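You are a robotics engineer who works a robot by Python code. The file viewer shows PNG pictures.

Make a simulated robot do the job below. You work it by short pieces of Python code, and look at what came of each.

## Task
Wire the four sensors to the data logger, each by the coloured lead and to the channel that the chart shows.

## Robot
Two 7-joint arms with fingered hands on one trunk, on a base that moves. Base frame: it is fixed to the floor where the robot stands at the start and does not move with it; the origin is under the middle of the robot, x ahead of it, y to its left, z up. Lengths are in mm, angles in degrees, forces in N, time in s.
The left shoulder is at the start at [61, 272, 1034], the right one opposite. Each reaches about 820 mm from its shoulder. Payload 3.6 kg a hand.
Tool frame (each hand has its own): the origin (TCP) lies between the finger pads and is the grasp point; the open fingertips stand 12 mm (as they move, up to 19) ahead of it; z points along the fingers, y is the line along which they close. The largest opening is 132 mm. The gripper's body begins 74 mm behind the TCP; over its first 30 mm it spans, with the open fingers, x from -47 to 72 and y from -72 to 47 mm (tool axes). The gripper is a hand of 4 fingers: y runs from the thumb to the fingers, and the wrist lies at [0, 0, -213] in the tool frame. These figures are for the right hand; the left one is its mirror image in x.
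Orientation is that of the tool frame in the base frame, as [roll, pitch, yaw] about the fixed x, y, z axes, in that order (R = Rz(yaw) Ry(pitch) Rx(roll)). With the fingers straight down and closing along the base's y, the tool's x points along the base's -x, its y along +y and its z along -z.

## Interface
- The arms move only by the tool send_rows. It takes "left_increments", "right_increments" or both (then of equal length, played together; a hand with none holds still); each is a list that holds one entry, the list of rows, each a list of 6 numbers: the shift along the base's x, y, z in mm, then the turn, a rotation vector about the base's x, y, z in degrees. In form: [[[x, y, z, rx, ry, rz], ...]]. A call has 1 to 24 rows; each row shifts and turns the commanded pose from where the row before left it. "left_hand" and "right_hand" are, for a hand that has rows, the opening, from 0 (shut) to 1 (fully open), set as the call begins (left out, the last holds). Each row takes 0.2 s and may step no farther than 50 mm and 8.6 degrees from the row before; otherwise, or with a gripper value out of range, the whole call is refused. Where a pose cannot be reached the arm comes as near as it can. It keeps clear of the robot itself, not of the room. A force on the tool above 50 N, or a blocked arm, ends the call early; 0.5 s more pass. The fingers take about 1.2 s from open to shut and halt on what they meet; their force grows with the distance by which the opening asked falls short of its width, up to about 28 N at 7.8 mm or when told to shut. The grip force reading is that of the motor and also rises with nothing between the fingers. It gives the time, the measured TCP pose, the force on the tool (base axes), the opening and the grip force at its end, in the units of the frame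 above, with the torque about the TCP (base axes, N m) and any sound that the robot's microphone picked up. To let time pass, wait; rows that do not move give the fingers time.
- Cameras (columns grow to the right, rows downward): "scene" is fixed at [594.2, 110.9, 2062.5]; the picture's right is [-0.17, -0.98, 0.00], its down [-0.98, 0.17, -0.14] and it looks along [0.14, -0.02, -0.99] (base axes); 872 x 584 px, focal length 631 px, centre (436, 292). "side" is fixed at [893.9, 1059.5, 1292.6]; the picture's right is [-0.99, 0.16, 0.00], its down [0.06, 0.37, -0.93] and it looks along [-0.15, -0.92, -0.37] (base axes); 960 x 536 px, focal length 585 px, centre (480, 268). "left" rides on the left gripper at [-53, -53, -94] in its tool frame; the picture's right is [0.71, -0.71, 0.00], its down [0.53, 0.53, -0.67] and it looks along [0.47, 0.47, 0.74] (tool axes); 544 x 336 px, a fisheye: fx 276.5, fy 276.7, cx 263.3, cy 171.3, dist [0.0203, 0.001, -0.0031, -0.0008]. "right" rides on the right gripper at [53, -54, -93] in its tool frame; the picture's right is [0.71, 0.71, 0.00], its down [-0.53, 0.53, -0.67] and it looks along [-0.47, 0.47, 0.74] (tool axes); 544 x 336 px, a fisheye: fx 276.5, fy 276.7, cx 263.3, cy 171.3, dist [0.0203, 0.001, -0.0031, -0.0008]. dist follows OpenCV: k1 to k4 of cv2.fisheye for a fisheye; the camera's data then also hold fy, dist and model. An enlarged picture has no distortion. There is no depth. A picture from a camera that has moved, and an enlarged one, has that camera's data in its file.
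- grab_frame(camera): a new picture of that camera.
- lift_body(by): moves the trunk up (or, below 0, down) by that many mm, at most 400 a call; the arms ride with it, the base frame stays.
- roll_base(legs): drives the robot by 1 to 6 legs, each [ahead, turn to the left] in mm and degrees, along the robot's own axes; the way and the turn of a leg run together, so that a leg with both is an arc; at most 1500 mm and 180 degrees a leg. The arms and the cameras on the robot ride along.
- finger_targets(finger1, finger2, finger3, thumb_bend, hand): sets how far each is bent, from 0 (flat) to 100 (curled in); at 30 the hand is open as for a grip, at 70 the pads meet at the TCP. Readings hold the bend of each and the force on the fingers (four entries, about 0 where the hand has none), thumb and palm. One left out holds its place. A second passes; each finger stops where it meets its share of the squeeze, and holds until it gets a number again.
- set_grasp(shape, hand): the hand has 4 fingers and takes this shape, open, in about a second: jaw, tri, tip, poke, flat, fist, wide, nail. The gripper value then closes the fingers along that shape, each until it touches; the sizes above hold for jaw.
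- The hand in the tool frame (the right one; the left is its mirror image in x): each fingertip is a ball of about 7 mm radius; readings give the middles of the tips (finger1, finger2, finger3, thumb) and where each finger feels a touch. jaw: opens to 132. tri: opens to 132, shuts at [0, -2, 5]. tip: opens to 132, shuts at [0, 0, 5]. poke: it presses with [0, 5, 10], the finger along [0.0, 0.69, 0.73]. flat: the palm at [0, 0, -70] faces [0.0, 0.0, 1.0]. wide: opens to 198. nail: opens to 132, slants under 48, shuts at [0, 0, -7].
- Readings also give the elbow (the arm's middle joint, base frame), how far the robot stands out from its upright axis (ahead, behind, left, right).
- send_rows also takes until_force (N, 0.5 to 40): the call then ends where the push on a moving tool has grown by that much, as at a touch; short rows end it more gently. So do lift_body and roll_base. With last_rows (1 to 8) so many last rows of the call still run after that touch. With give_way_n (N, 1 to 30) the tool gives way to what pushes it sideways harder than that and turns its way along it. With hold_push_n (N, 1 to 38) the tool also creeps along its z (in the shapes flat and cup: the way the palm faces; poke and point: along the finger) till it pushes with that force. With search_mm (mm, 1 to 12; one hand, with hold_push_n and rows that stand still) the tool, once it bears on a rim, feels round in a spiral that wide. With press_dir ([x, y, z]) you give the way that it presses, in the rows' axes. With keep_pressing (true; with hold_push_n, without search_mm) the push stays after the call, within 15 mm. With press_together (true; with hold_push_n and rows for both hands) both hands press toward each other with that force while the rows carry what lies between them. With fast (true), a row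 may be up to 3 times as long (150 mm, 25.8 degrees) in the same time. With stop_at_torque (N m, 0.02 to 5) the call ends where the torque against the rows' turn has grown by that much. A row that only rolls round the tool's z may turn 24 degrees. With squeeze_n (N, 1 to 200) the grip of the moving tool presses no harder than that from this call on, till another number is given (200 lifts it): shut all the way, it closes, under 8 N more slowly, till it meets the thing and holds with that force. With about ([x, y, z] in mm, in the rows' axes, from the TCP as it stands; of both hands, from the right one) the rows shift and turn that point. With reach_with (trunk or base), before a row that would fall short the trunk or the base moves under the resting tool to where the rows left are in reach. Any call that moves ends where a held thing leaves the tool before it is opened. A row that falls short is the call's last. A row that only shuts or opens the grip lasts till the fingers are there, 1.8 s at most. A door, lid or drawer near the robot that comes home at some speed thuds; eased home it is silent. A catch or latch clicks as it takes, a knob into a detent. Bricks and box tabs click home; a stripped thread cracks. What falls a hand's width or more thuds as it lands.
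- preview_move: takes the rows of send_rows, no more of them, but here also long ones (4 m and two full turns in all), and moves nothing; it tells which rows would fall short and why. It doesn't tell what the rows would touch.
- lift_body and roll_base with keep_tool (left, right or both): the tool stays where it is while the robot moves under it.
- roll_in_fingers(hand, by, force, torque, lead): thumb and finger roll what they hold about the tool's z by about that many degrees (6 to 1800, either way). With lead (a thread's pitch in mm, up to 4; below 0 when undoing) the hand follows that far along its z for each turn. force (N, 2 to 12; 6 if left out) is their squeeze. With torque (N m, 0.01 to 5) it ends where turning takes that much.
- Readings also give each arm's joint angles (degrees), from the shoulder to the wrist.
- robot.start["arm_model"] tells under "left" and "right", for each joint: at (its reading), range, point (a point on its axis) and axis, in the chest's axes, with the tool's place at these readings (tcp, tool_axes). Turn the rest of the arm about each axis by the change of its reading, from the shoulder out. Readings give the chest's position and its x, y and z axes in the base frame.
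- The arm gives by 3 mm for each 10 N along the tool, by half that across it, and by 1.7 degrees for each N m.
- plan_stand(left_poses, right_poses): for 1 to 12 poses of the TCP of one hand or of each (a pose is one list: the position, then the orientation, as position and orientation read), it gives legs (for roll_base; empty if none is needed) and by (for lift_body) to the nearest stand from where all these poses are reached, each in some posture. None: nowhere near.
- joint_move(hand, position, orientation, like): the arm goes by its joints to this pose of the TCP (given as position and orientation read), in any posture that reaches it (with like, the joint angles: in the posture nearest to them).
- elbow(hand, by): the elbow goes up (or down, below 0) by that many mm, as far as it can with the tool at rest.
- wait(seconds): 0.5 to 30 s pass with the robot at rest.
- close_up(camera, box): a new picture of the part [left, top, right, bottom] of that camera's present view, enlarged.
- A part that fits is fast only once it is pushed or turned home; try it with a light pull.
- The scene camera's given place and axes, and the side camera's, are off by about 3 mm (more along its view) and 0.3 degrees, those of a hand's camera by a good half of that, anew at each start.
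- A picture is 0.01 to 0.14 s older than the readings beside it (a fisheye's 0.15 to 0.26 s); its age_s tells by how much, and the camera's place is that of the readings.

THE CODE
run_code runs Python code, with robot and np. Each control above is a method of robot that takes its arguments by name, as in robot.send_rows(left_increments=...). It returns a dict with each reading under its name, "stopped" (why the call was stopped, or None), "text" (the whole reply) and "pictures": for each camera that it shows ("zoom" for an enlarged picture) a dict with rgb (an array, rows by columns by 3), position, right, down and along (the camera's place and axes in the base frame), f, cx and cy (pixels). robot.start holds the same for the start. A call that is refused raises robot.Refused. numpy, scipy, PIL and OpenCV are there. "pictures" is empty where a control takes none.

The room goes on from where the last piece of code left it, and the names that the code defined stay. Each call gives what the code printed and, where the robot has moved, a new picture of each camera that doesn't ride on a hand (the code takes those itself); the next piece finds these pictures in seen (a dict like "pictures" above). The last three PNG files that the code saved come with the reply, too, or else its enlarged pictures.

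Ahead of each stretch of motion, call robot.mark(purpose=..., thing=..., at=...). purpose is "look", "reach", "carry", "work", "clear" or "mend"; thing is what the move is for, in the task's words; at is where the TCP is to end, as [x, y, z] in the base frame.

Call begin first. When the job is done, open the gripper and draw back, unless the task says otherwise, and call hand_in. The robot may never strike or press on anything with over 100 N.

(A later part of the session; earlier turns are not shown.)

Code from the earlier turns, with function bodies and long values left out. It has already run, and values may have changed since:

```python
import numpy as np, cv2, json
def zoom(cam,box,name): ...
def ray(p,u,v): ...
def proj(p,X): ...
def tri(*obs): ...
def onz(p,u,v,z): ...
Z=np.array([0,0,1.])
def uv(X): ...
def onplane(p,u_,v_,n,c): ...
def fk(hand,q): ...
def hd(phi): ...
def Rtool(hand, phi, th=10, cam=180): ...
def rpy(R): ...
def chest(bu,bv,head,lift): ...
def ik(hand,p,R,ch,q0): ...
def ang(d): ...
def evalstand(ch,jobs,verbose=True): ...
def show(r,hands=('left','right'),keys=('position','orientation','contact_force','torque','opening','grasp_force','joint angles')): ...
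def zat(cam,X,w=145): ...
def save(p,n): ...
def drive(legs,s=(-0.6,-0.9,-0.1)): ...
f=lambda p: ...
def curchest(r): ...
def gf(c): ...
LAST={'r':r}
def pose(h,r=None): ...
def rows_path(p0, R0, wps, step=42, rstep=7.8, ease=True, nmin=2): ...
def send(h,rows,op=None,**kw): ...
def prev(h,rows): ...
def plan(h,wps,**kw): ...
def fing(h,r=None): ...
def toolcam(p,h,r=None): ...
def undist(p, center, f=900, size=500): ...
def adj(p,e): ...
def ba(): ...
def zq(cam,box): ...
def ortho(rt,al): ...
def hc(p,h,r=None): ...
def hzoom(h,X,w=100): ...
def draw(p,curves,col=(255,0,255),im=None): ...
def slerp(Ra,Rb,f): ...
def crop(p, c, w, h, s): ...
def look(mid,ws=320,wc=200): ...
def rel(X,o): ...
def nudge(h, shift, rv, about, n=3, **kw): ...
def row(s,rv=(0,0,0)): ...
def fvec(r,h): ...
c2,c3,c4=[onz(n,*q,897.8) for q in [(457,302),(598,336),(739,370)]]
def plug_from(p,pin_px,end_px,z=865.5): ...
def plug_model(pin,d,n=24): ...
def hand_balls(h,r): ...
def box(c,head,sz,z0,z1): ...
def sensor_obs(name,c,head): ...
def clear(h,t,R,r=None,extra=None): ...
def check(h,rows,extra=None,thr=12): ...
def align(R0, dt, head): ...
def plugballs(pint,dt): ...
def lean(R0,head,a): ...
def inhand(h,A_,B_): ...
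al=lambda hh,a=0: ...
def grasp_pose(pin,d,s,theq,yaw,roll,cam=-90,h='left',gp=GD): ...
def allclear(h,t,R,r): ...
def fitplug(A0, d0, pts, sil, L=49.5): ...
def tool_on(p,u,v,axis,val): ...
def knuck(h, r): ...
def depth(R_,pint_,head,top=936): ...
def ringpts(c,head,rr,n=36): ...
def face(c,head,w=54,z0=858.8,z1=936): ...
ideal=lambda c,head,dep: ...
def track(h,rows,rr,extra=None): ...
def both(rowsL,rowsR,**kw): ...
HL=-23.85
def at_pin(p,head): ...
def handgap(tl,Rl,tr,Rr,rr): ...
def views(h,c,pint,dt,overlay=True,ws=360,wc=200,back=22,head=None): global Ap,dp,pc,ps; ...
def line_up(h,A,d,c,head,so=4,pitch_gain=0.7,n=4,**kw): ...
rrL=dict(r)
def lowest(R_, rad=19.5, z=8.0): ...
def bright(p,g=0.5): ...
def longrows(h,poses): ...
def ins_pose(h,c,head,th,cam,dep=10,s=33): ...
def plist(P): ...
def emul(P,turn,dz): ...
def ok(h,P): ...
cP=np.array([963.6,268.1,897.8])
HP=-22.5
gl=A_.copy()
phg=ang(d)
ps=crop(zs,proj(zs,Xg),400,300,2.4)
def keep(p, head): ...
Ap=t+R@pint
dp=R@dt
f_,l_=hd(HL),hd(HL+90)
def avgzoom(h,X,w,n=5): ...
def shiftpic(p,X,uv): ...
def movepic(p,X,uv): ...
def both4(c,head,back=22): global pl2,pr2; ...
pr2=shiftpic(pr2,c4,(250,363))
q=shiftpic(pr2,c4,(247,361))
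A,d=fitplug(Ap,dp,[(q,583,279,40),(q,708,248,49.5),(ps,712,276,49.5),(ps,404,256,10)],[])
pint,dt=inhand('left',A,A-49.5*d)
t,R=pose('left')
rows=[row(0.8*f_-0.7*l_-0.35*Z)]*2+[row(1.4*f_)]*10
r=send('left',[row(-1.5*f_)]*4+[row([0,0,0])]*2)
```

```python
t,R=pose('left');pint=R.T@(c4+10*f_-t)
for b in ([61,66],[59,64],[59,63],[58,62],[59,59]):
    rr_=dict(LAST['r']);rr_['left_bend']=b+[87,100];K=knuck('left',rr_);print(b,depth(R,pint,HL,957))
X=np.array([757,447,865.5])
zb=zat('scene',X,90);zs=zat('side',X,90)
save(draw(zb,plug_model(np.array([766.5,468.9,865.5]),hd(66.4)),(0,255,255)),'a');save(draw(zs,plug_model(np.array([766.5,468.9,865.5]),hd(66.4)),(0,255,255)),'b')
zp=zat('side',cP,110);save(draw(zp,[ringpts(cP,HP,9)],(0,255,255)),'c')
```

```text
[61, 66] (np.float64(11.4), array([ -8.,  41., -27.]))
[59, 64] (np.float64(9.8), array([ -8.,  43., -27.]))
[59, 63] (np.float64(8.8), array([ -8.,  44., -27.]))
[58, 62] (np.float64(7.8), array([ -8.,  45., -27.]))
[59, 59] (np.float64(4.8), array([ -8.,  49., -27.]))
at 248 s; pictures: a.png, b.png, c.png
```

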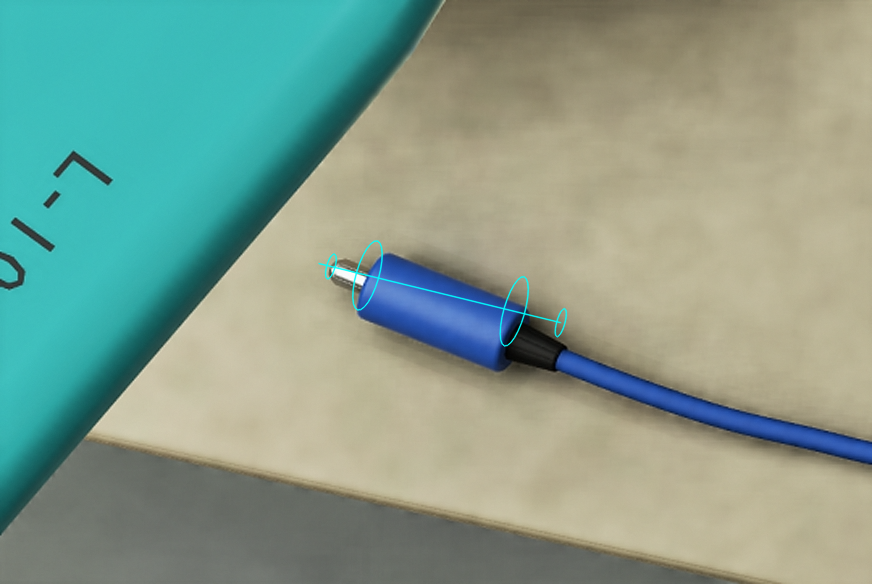

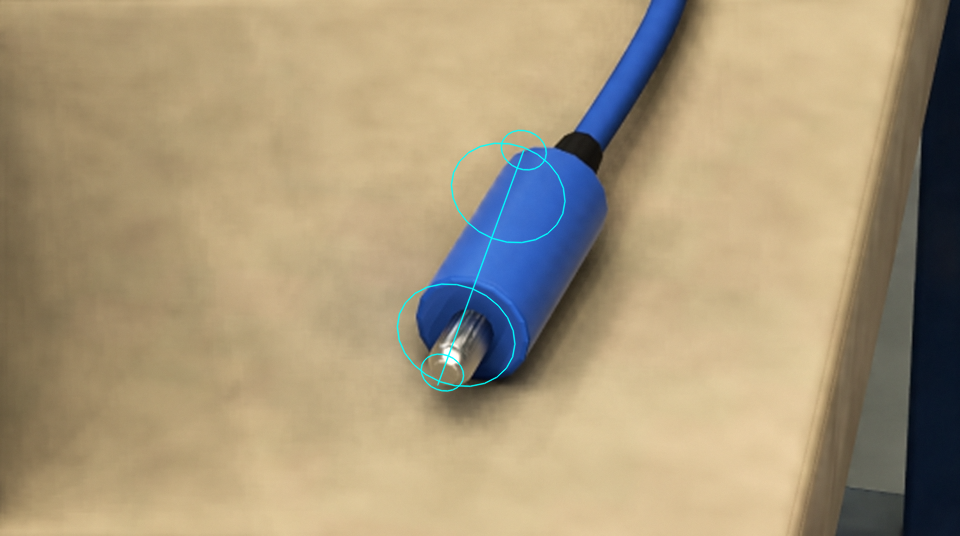

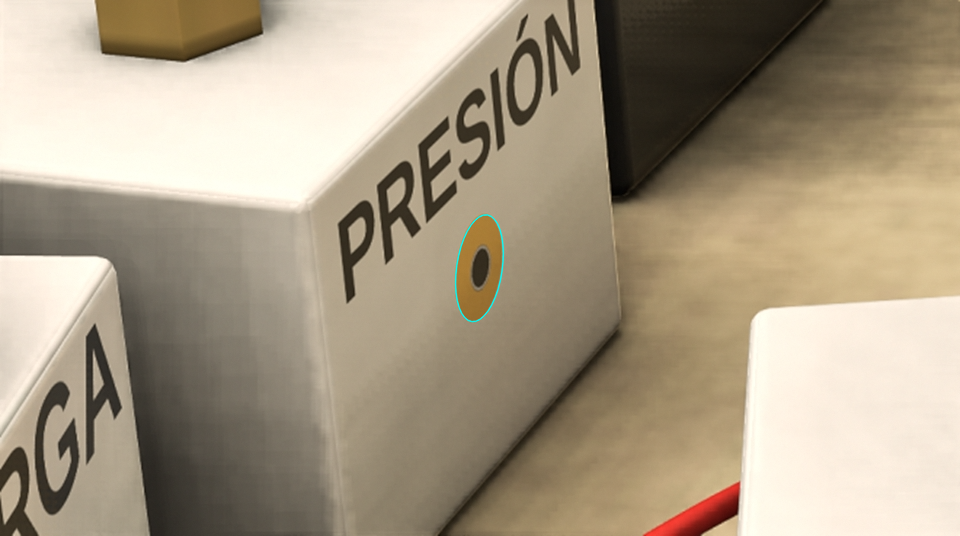

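```python
bl,db=fitplug(np.array([766,467,865.5]),hd(58),[(zb,330,269,0),(zb,562,359,49.5),(zs,443,375,0.3),(zs,473,329,10),(zs,583,153,49.5)],[])
phb=ang(db);bl[2]=865.5
print('green pick was: TCP',[725.0,341.0,870.0],'pin',gl, 'in tool', Rtool('left',phg,14,-90).T@(gl-np.array([725.0,341.0,870.0])))
Rb=Rtool('left',phb,14,-90)
PIN=np.array([-7.4,7.4,10])
tb=bl-33*hd(phb)-Rb@PIN;print(tb.round(1), 'green would be',(gl-33*hd(phg)-Rtool('left',phg,14,-90)@PIN).round(1))
print(allclear('left',tb,Rb,rrL))
print(ok('left',[(np.array([800,60,960.]),R),(np.array([740,330,960.]),Rtool('left',30,14,-90)),(tb+[0,0,30],Rb),(tb,Rb),(tb+[0,-30,110],Rb),ins_pose('left',cP,HP,14,-90,dep=-15),ins_pose('left',cP,HP,14,-90,dep=26)]))
```

```text
pin [765.3 466.8 865.1] heading 58.7 pitch 0.2 res [ 0.2 -0.2 -0.  -0.   0.1  0.  -0.3  0.   0.  -0.1  0.  -0.   0.1 -0.  -0. ]
green pick was: TCP [725.0, 341.0, 870.0] pin [744.33 383.72 865.5 ] in tool [-30.63  32.15  15.71]
[741.7 427.9 872.7] green would be [724.6 342.6 872.7]
{}
left hand would fall short: row 5 (row 5: joint 3, 4 at its end (1 is at the shoulder); short by 29.0 mm and 1.0 degrees; another posture of the arm r
at 248 s; pictures: scene, side
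```

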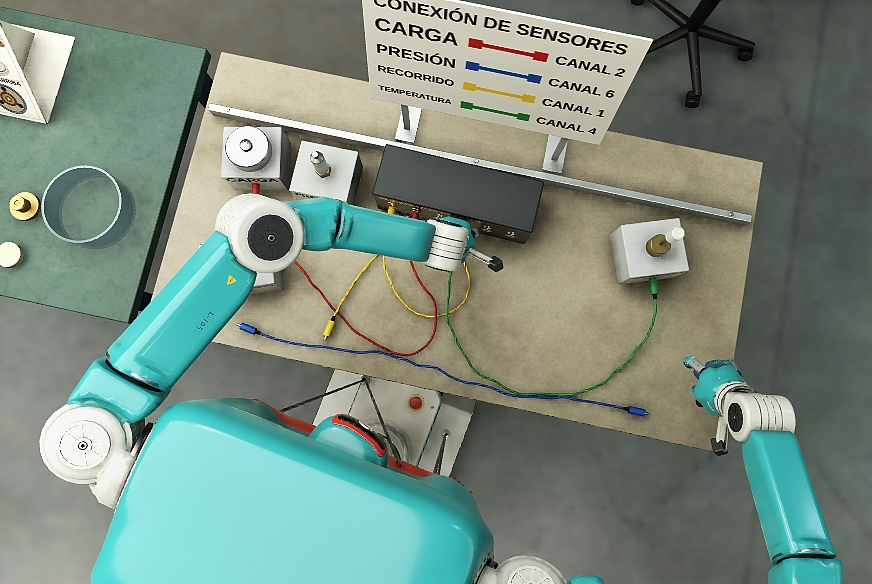

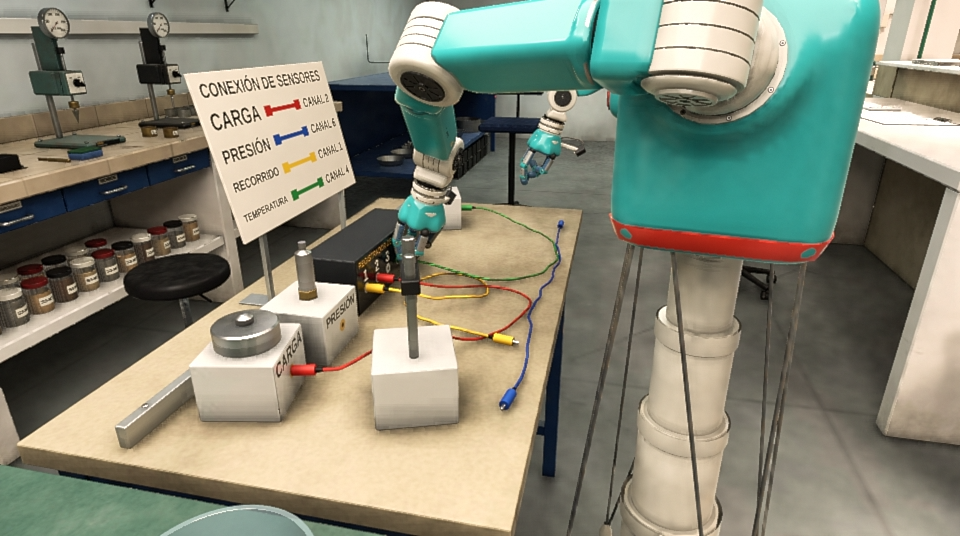

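```python
for P in ([(tb+[0,-15,55],Rtool('left',52,14,-90)),(np.array([755,335,985.]),Rtool('left',28,14,-90)),(np.array([830,290,985.]),Rtool('left',0,14,-90))],):
    print(ok('left',[(np.array([800,60,960.]),R),(np.array([740,330,930.]),Rtool('left',40,14,-90)),(tb+[0,0,30],Rb),(tb,Rb)]+P+[ins_pose('left',cP,HP,14,-90,dep=-15),ins_pose('left',cP,HP,14,-90,dep=26)]))
t,R=pose('left')
robot.mark(purpose='clear',thing='green plug in CANAL 4',at=(t-20*f_+30*Z).round(0).tolist())
r=robot.finger_targets(finger1=58.5,finger2=63.5,hand='left');LAST['r']=r
show(r,('left',));fing('left');print(fvec(r,'left').round(1))
both4(c4,HL)
```

```text
OK
t 249.5 stopped None
  left position [847.7, 27.4, 908.1]; orientation [167.2, 11.5, 96.9]; contact_force [1.3, 0.3, 0.6]; torque [0.0, -0.01, 0.01]; opening 38.1; grasp_force 0.0; joint angles [93.6, 7.4, -112.3, 66.9, -92.7, 49.3, -56.3]
  tips [[-24.5, 0.3, 6.1], [-0.1, 17.1, 6.1], [-13.6, 0.2, -16.9], [-0.1, 24.2, -33.9]] bend [59.0, 63.0, 87.0, 100.0] ff [0.0, 0.0, 0.0, 0.0, 0.0, 0.0] []
[-0.1 -0.3 -0.3]
pred rel [9.3 0.5 0.4]
at 249 s; pictures: scene, side, b.png, a.png
```

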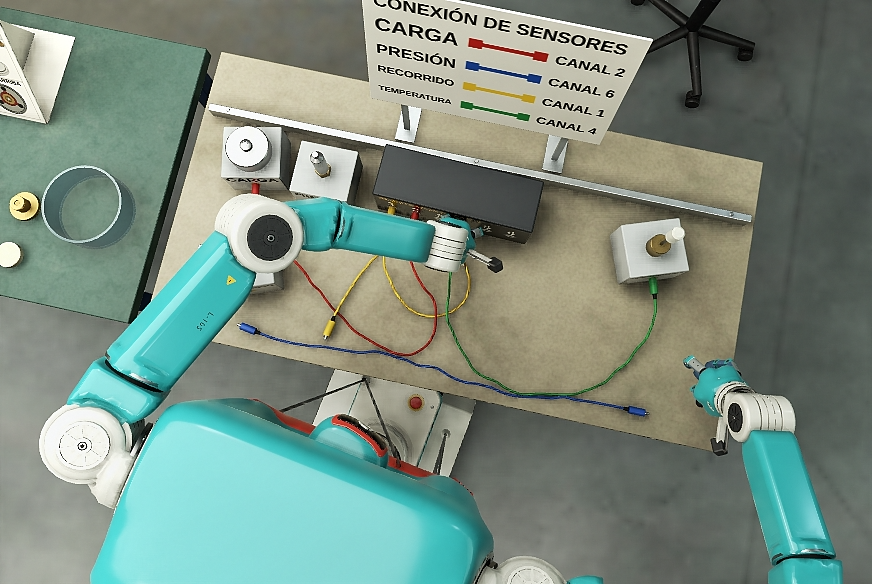

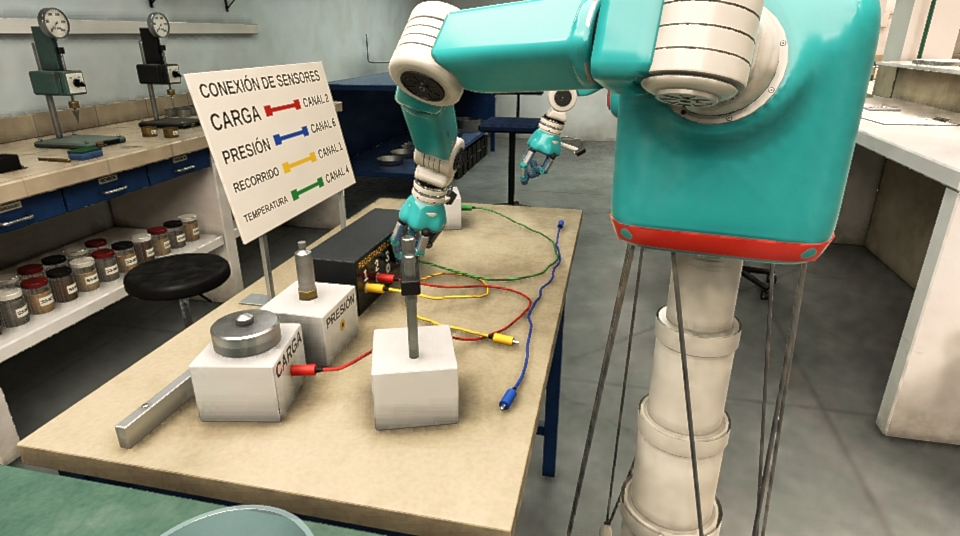

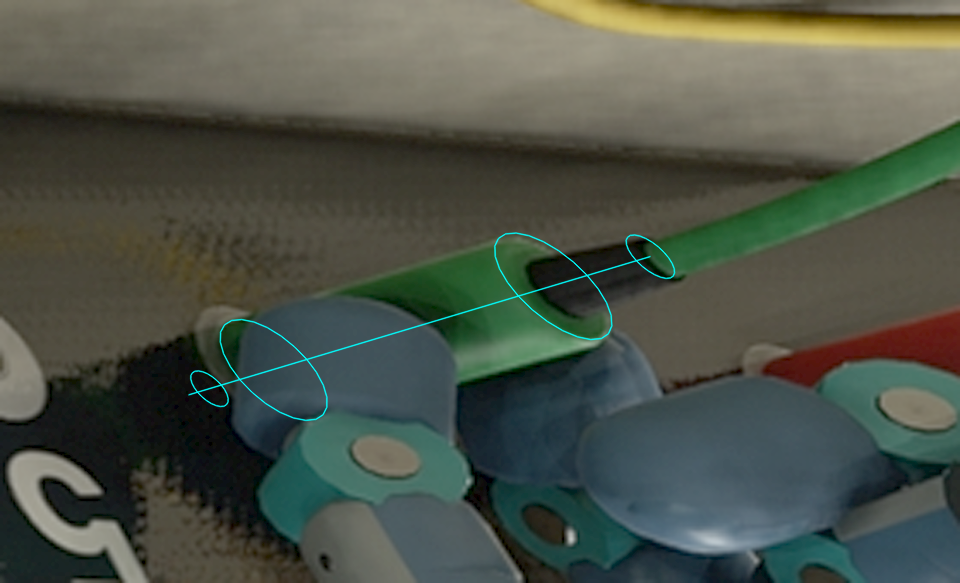

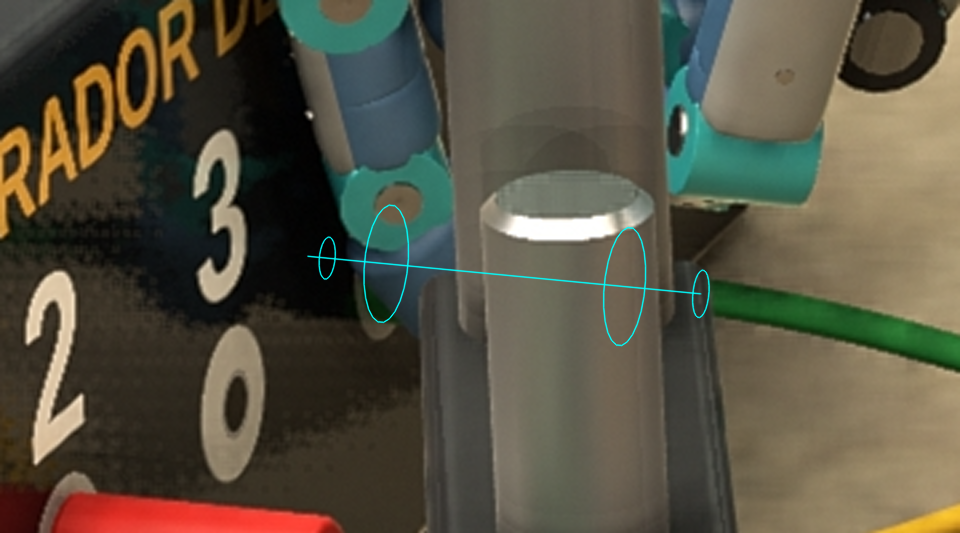

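```python
t,R=pose('left')
tb=bl-33*hd(phb)-Rb@PIN;tb[2]=870
wps=[(t-9*f_+20*Z,R),(np.array([800,90,950.]),Rtool('left',-10,14,-90)),(np.array([742,300,935.]),Rtool('left',38,14,-90)),(np.array([736,408,910.]),Rtool('left',phb-2,14,-90)),(tb+[0,0,20],Rb)]
rows=plan('left',wps,step=38,rstep=7);tx=prev('left',rows);print(len(rows),tx[:120]);track('left',rows[1:],rrL)
assert tx.startswith('every')
r=send('left',rows[:2]) if False else None
robot.mark(purpose='reach',thing='blue lead, left plug',at=tb.round(0).tolist())
r=send('left',rows);show(r,('left',))
r=robot.finger_targets(finger1=59,finger2=59,hand='left');LAST['r']=r;fing('left')
p=hzoom('left',bl-25*hd(phb),150);save(draw(p,plug_model(bl,hd(phb)),(0,255,255)),'b')
z=zat('side',bl-25*hd(phb)+15*Z,110);save(draw(z,plug_model(bl,hd(phb)),(0,255,255)),'a')
save(draw(zat('scene',c4,110),ideal(c4,HL,10),(0,255,255)),'c')
```

```text
15 every row is in reach
left fingertips at the last pose, as now bent (base frame): [[765.0, 435.0, 888.0], [737.0, 446.0,
[841.  33. 914.] {'logger': -0.9}
[835.  39. 919.] {'logger': 9.3}
[750. 424. 870.] {'rec': 14.8}
t 253.0 stopped None
  left position [739.1, 428.7, 890.2]; orientation [170.3, 9.9, -167.0]; contact_force [-0.5, -0.5, -0.3]; torque [-0.01, 0.02, 0.05]; opening 38.7; grasp_force 0.0; joint angles [88.5, 41.4, -131.9, 139.8, -128.5, 62.9, 80.4]
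  tips [[-24.4, 0.5, 6.5], [-0.6, 25.2, 5.5], [-12.5, 0.0, -16.8], [-0.1, 24.2, -33.9]] bend [59.0, 59.0, 87.0, 100.0] ff [0.0, 0.2, 0.0, 0.1, 0.0, 0.1] []
at 254 s; pictures: scene, side, b.png, a.png, c.png
```

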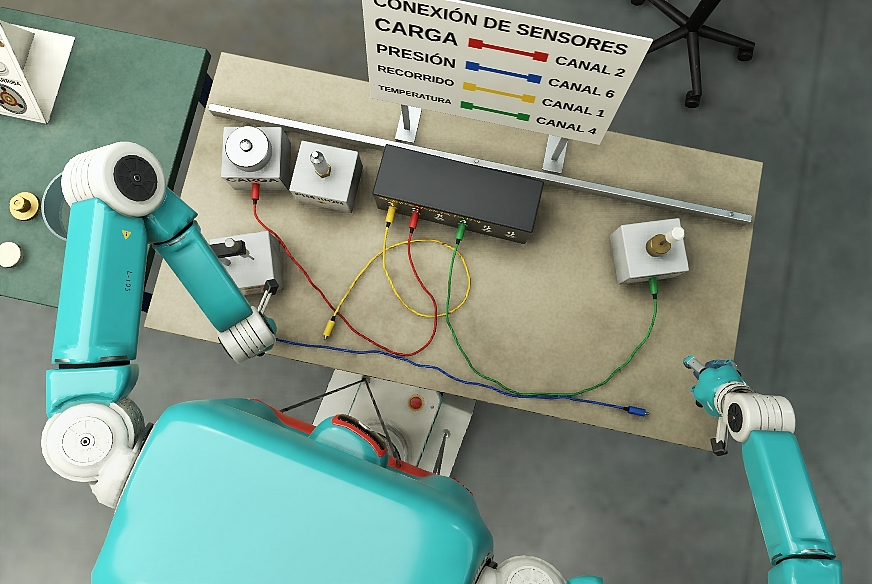

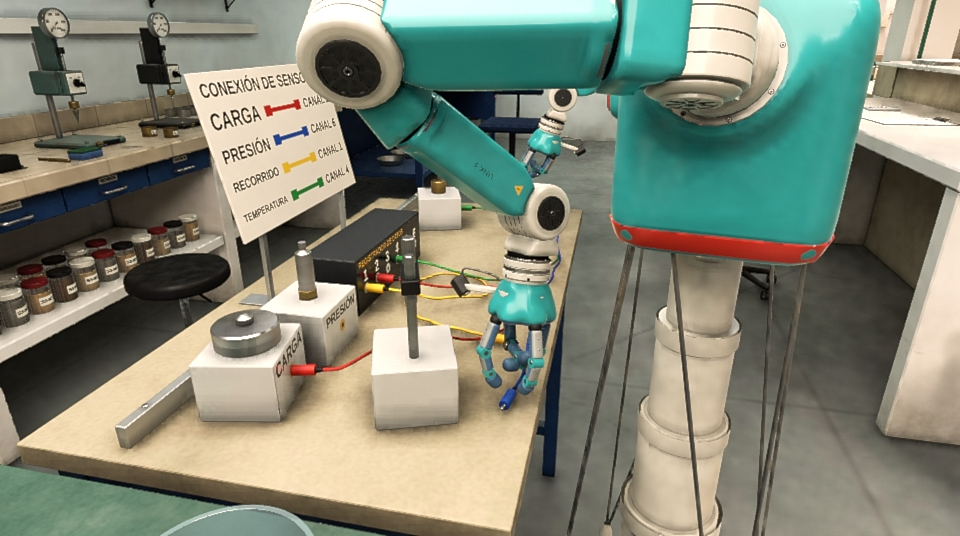

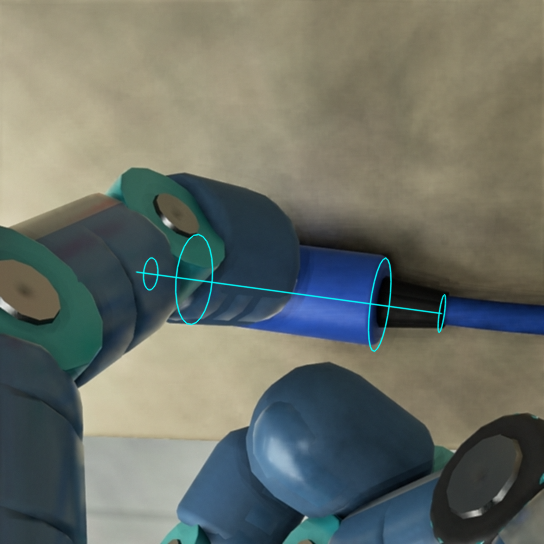

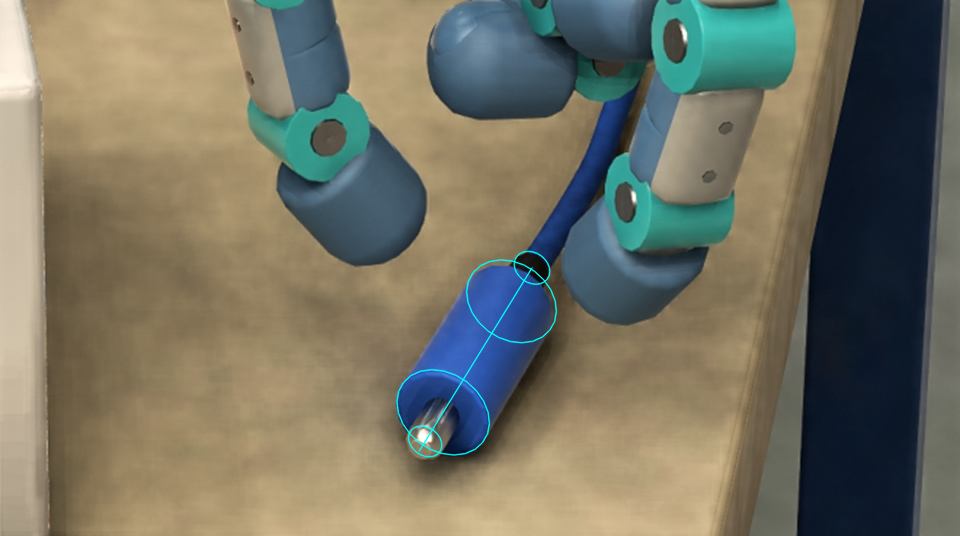

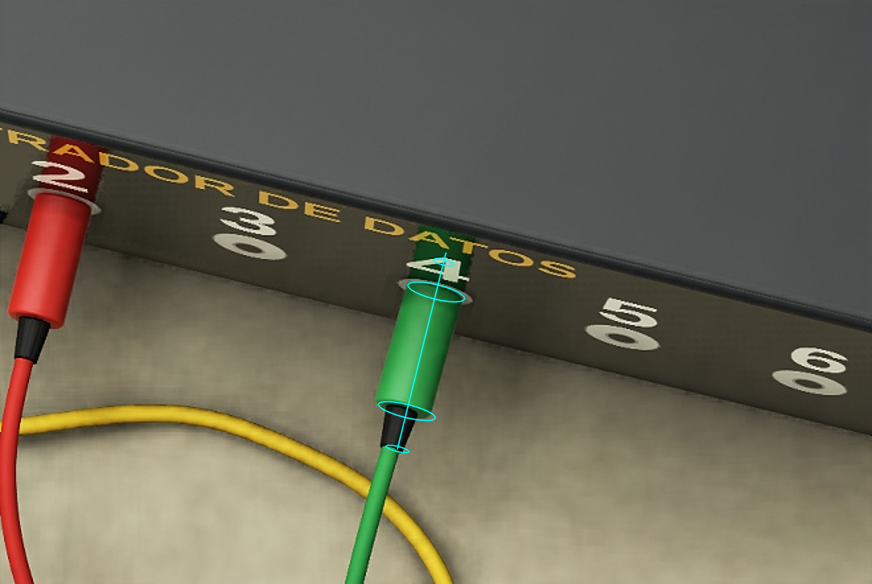

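```python
t,R=pose('left');fb,lb=hd(phb),hd(phb+90)
X=onz(p,445,310,865.5);print('hand cam relief offset f,l',((X-(bl-49.5*fb))@fb).round(1),((X-(bl-49.5*fb))@lb).round(1))
sh=tb+[0,0,3]-t-0.8*lb+0.3*fb;print(sh)
rows=[row(sh*np.array([.5,.5,.3])),row(sh*np.array([.4,.4,.35])),row(sh*np.array([.1,.1,.25])),row(sh*np.array([0,0,.1]))]
r=send('left',rows);show(r,('left',));fing('left')
t,R=pose('left')
p=hzoom('left',bl-25*fb,150);save(draw(p,plug_model(bl,fb),(0,255,255)),'b')
z=zat('side',bl-25*fb+8*Z,100)
tips=[t+R@np.array(x) for x in ([-24.8,0,5.7],[0,24.8,5.7])]
save(draw(z,plug_model(bl,fb)+[[tips[0]],[tips[1]],[(tips[0]+tips[1])/2]],(0,255,255)),'a')
```

```text
hand cam relief offset f,l -0.4 -0.7
[  1.7   -0.07 -16.2 ]
t 255.6 stopped None
  left position [742.2, 427.5, 872.9]; orientation [170.3, 9.9, -167.0]; contact_force [-0.2, -0.7, 0.0]; torque [-0.03, 0.03, -0.01]; opening 37.8; grasp_force 0.0; joint angles [83.4, 42.0, -129.9, 136.6, -130.0, 64.7, 77.9]
  tips [[-24.4, 0.5, 6.5], [-0.6, 25.2, 5.5], [-12.9, 0.3, -18.8], [-0.1, 24.2, -33.9]] bend [59.0, 59.0, 87.0, 100.0] ff [0.0, 0.0, 0.1, 0.1, 0.1, 0.0] []
at 256 s; pictures: scene, side, b.png, a.png
```

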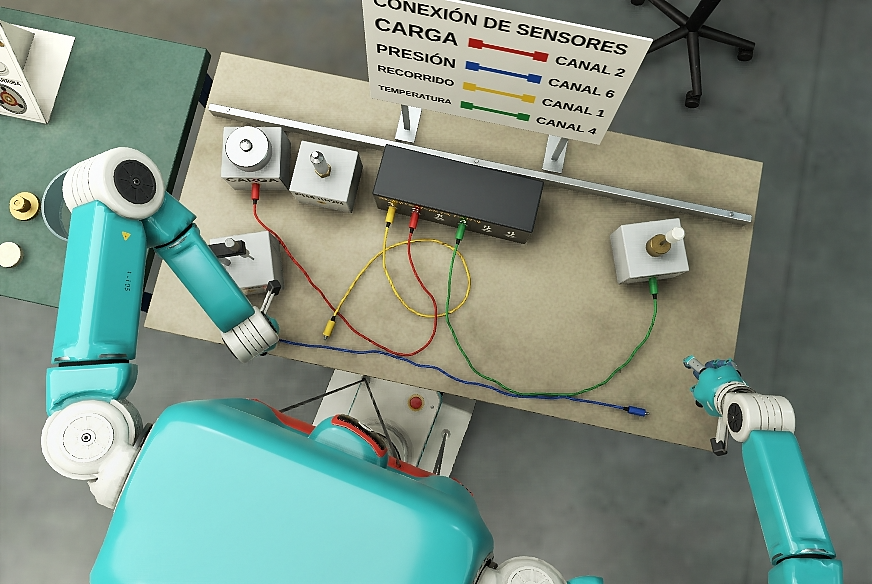

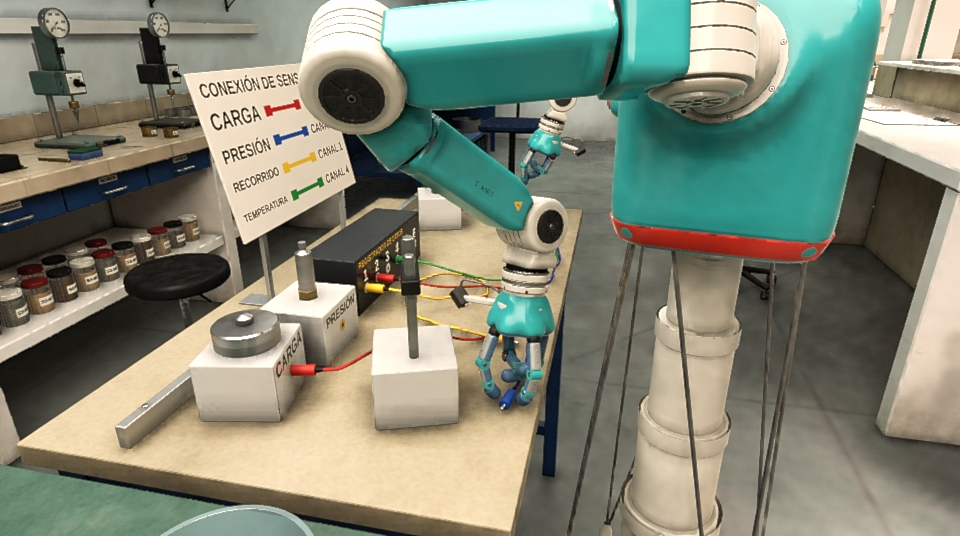

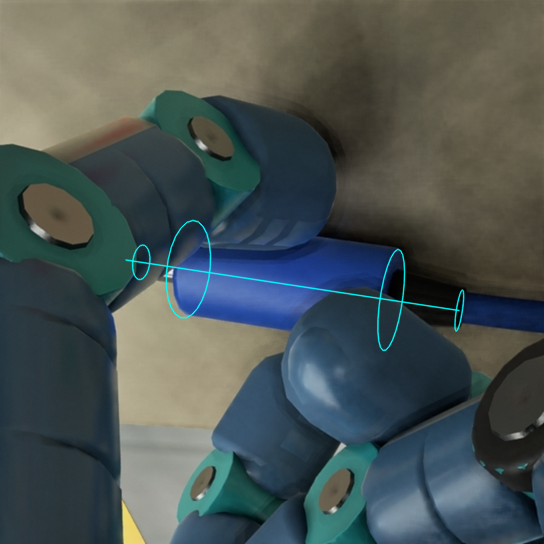

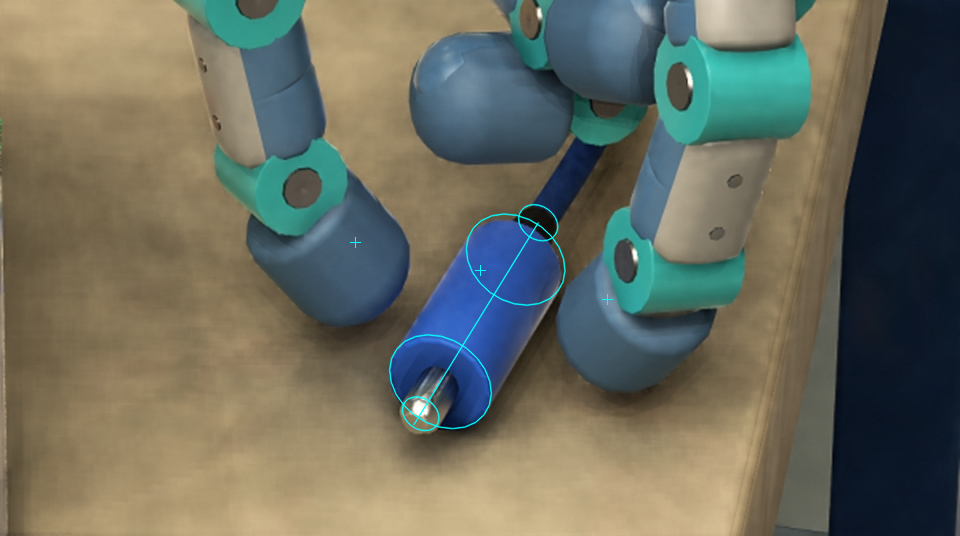

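```python
r=send('left',[row([0,0,-1.2])]*8,until_force=1.5);show(r,('left',))
if r['stopped']:
    r=send('left',[row([0,0,1.4]),row([0,0,0.9])]);show(r,('left',))
    r=robot.finger_targets(finger1=72,finger2=72,hand='left');LAST['r']=r;show(r,('left',));fing('left')
z=zat('side',bl-25*fb+8*Z,100);save(draw(z,plug_model(bl,fb),(0,255,255)),'a')
p=hzoom('left',bl-25*fb,150);save(draw(p,plug_model(bl,fb),(0,255,255)),'b')
```

```text
t 257.1 stopped stopped in row 5 (left hand): the force on the tool changed by as much as was asked; the commanded pose now lies on the row's line, as far along as the tool got
  left position [742.0, 427.8, 866.5]; orientation [170.3, 10.0, -167.0]; contact_force [-0.6, 0.8, -0.4]; torque [-0.01, 0.03, -0.03]; opening 37.3; grasp_force 0.0; joint angles [82.8, 41.7, -130.0, 135.9, -130.4, 64.6, 77.8]
t 258.0 stopped None
  left position [740.8, 428.8, 871.7]; orientation [170.3, 10.0, -167.1]; contact_force [-0.4, 0.3, 0.1]; torque [-0.02, -0.03, -0.01]; opening 38.1; grasp_force 0.0; joint angles [83.0, 41.9, -129.9, 136.5, -130.3, 64.8, 78.0]
t 259.3 stopped None
  left position [740.9, 428.8, 871.7]; orientation [170.3, 10.2, -167.1]; contact_force [0.3, 1.0, 6.6]; torque [0.06, -0.08, 0.05]; opening 36.4; grasp_force 9.0; joint angles [83.3, 41.9, -129.8, 136.8, -130.0, 65.1, 78.1]
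  tips [[-15.3, -0.2, 9.1], [-0.1, 16.3, 8.3], [-12.1, -0.5, -17.4], [-0.1, 24.2, -33.9]] bend [63.0, 63.0, 86.0, 100.0] ff [11.0, 8.1, 0.1, 0.0, 0.1, 0.0] [('left_touch', [[-13.3, 1.2, 11.5], [-1.6, 13.2, 10.1], None, None])]
at 259 s; pictures: scene, side, a.png, b.png
```

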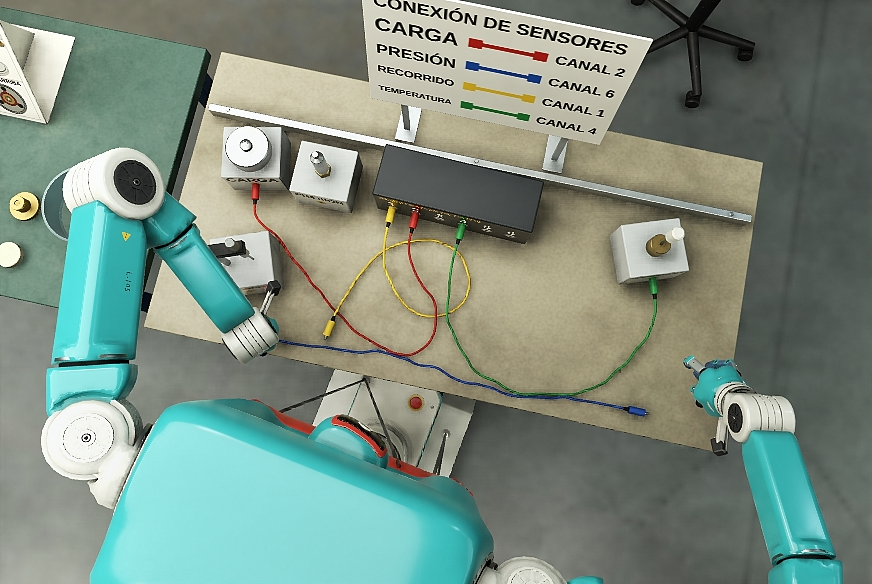

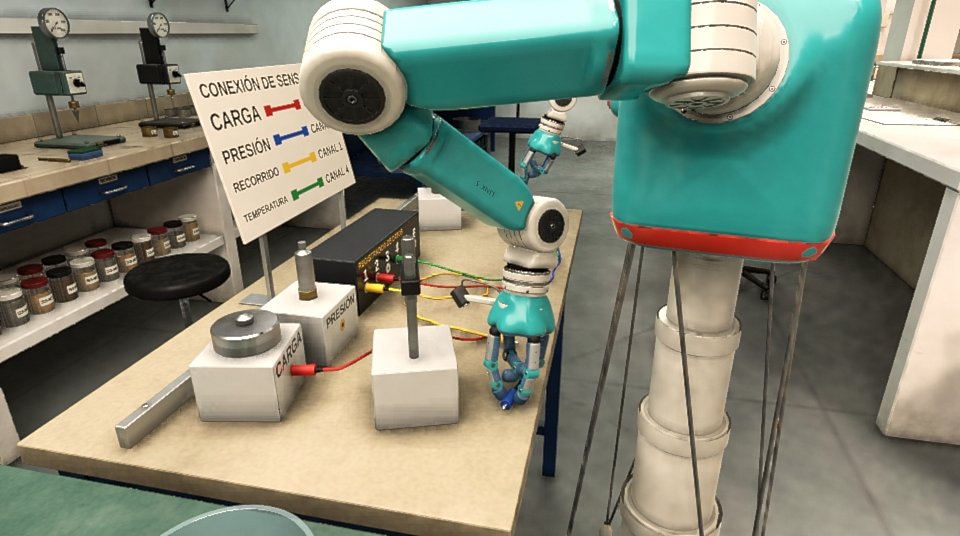

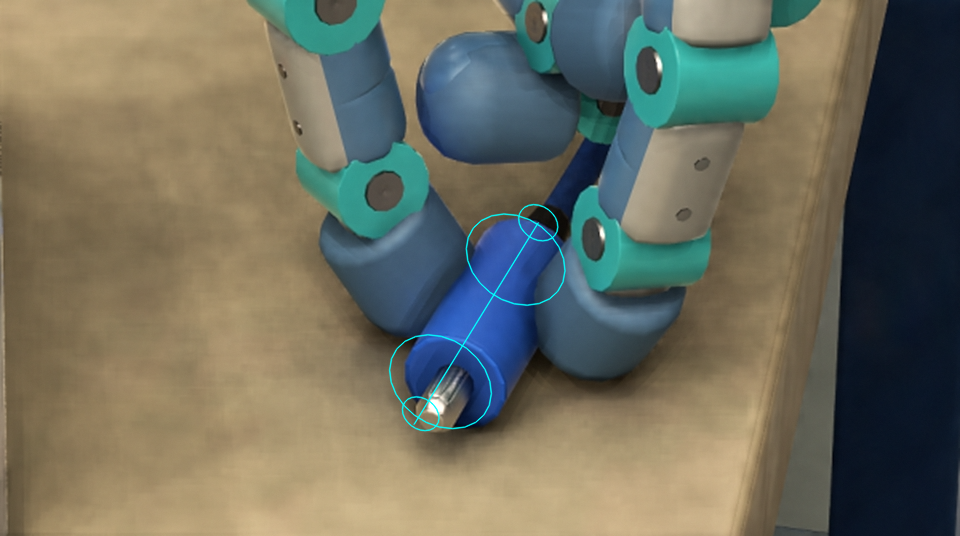

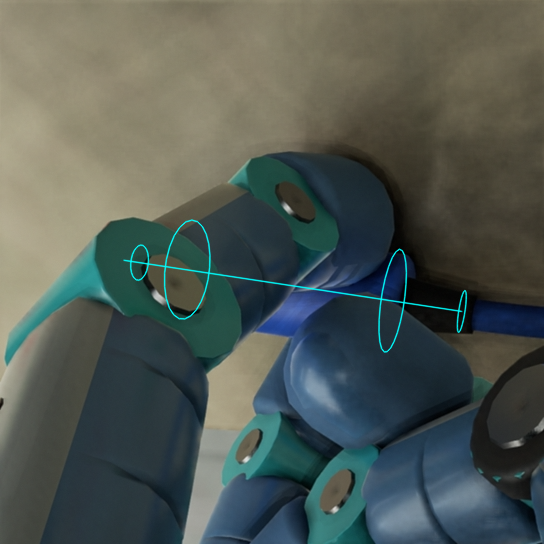

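```python
robot.mark(purpose='carry',thing='blue lead plug to PRESIÓN',at=ins_pose('left',cP,HP,14,-90,dep=-15)[0].round(0).tolist())
r=send('left',[row([0,0,2]),row([0,0,3]),row([0,0,4]),row([0,0,3])])
show(r,('left',));fing('left')
t,R=pose('left')
p=hzoom('left',bl-25*fb+10*Z,140);save(draw(p,plug_model(bl+10*Z,fb),(0,255,255)),'b')
z=zat('side',bl-25*fb+10*Z,100);save(draw(z,plug_model(bl+10*Z,fb),(0,255,255)),'a')
save(zq('scene',[260,290,660,440]),'c')
```

```text
t 260.6 stopped None
  left position [742.2, 428.6, 882.5]; orientation [170.3, 9.9, -167.0]; contact_force [-0.2, 0.1, -0.2]; torque [-0.01, 0.0, -0.01]; opening 35.5; grasp_force 5.0; joint angles [84.7, 43.0, -129.3, 138.4, -129.0, 65.3, 77.7]
  tips [[-14.6, 0.9, 9.1], [0.2, 18.2, 9.6], [-13.2, -0.4, -17.1], [-0.1, 24.2, -33.9]] bend [64.0, 61.0, 87.0, 100.0] ff [5.6, 5.5, 0.1, 0.0, 0.0, 0.1] [('left_touch', [[-10.7, 3.1, 8.0], [-1.8, 14.2, 10.7], None, None])]
at 261 s; pictures: scene, side, b.png, a.png, c.png
```

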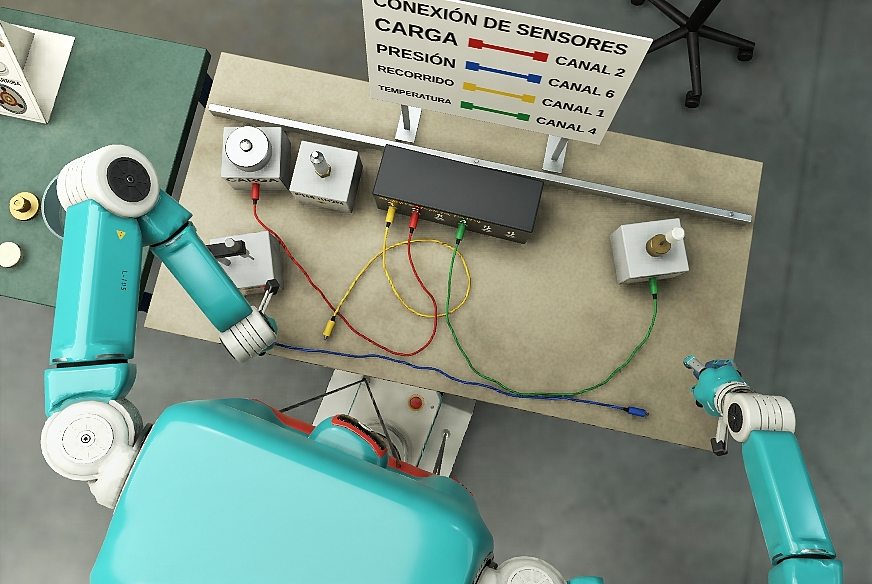

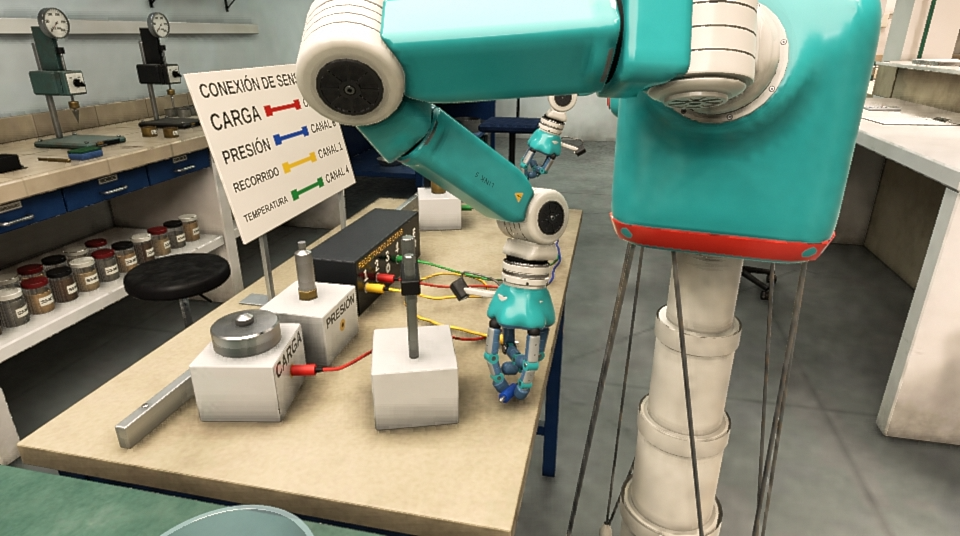

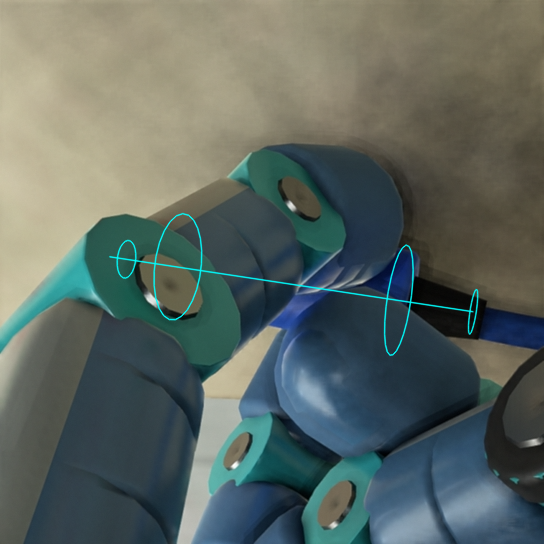

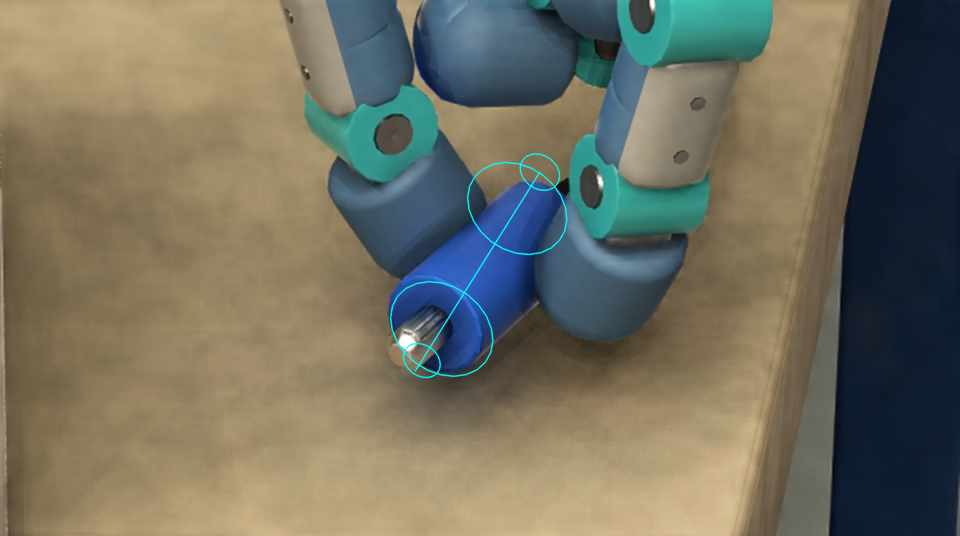

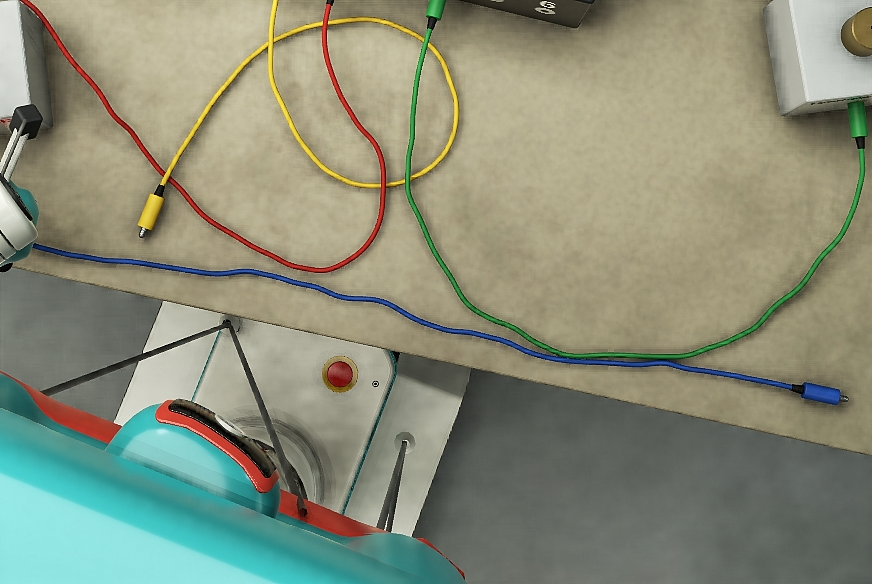

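```python
r=robot.finger_targets(finger1=73,finger2=75,hand='left');LAST['r']=r;fing('left')
t,R=pose('left')
p=hzoom('left',bl-25*fb+10*Z,140);save(p,'b')
z=zat('side',bl-25*fb+10*Z,100);save(draw(z,plug_model(bl+10*Z,fb),(0,255,255)),'a')
```

```text
tips [[-12.1, 0.0, 7.2], [0.2, 18.2, 9.6], [-13.0, 0.0, -18.4], [-0.1, 24.2, -33.9]] bend [66.0, 61.0, 87.0, 100.0] ff [7.3, 7.2, 0.0, 0.0, 0.0, 0.1] [('left_touch', [[-10.8, 2.7, 7.8], [-1.8, 13.7, 9.5], None, None])]
at 262 s; pictures: scene, side, b.png, a.png
```

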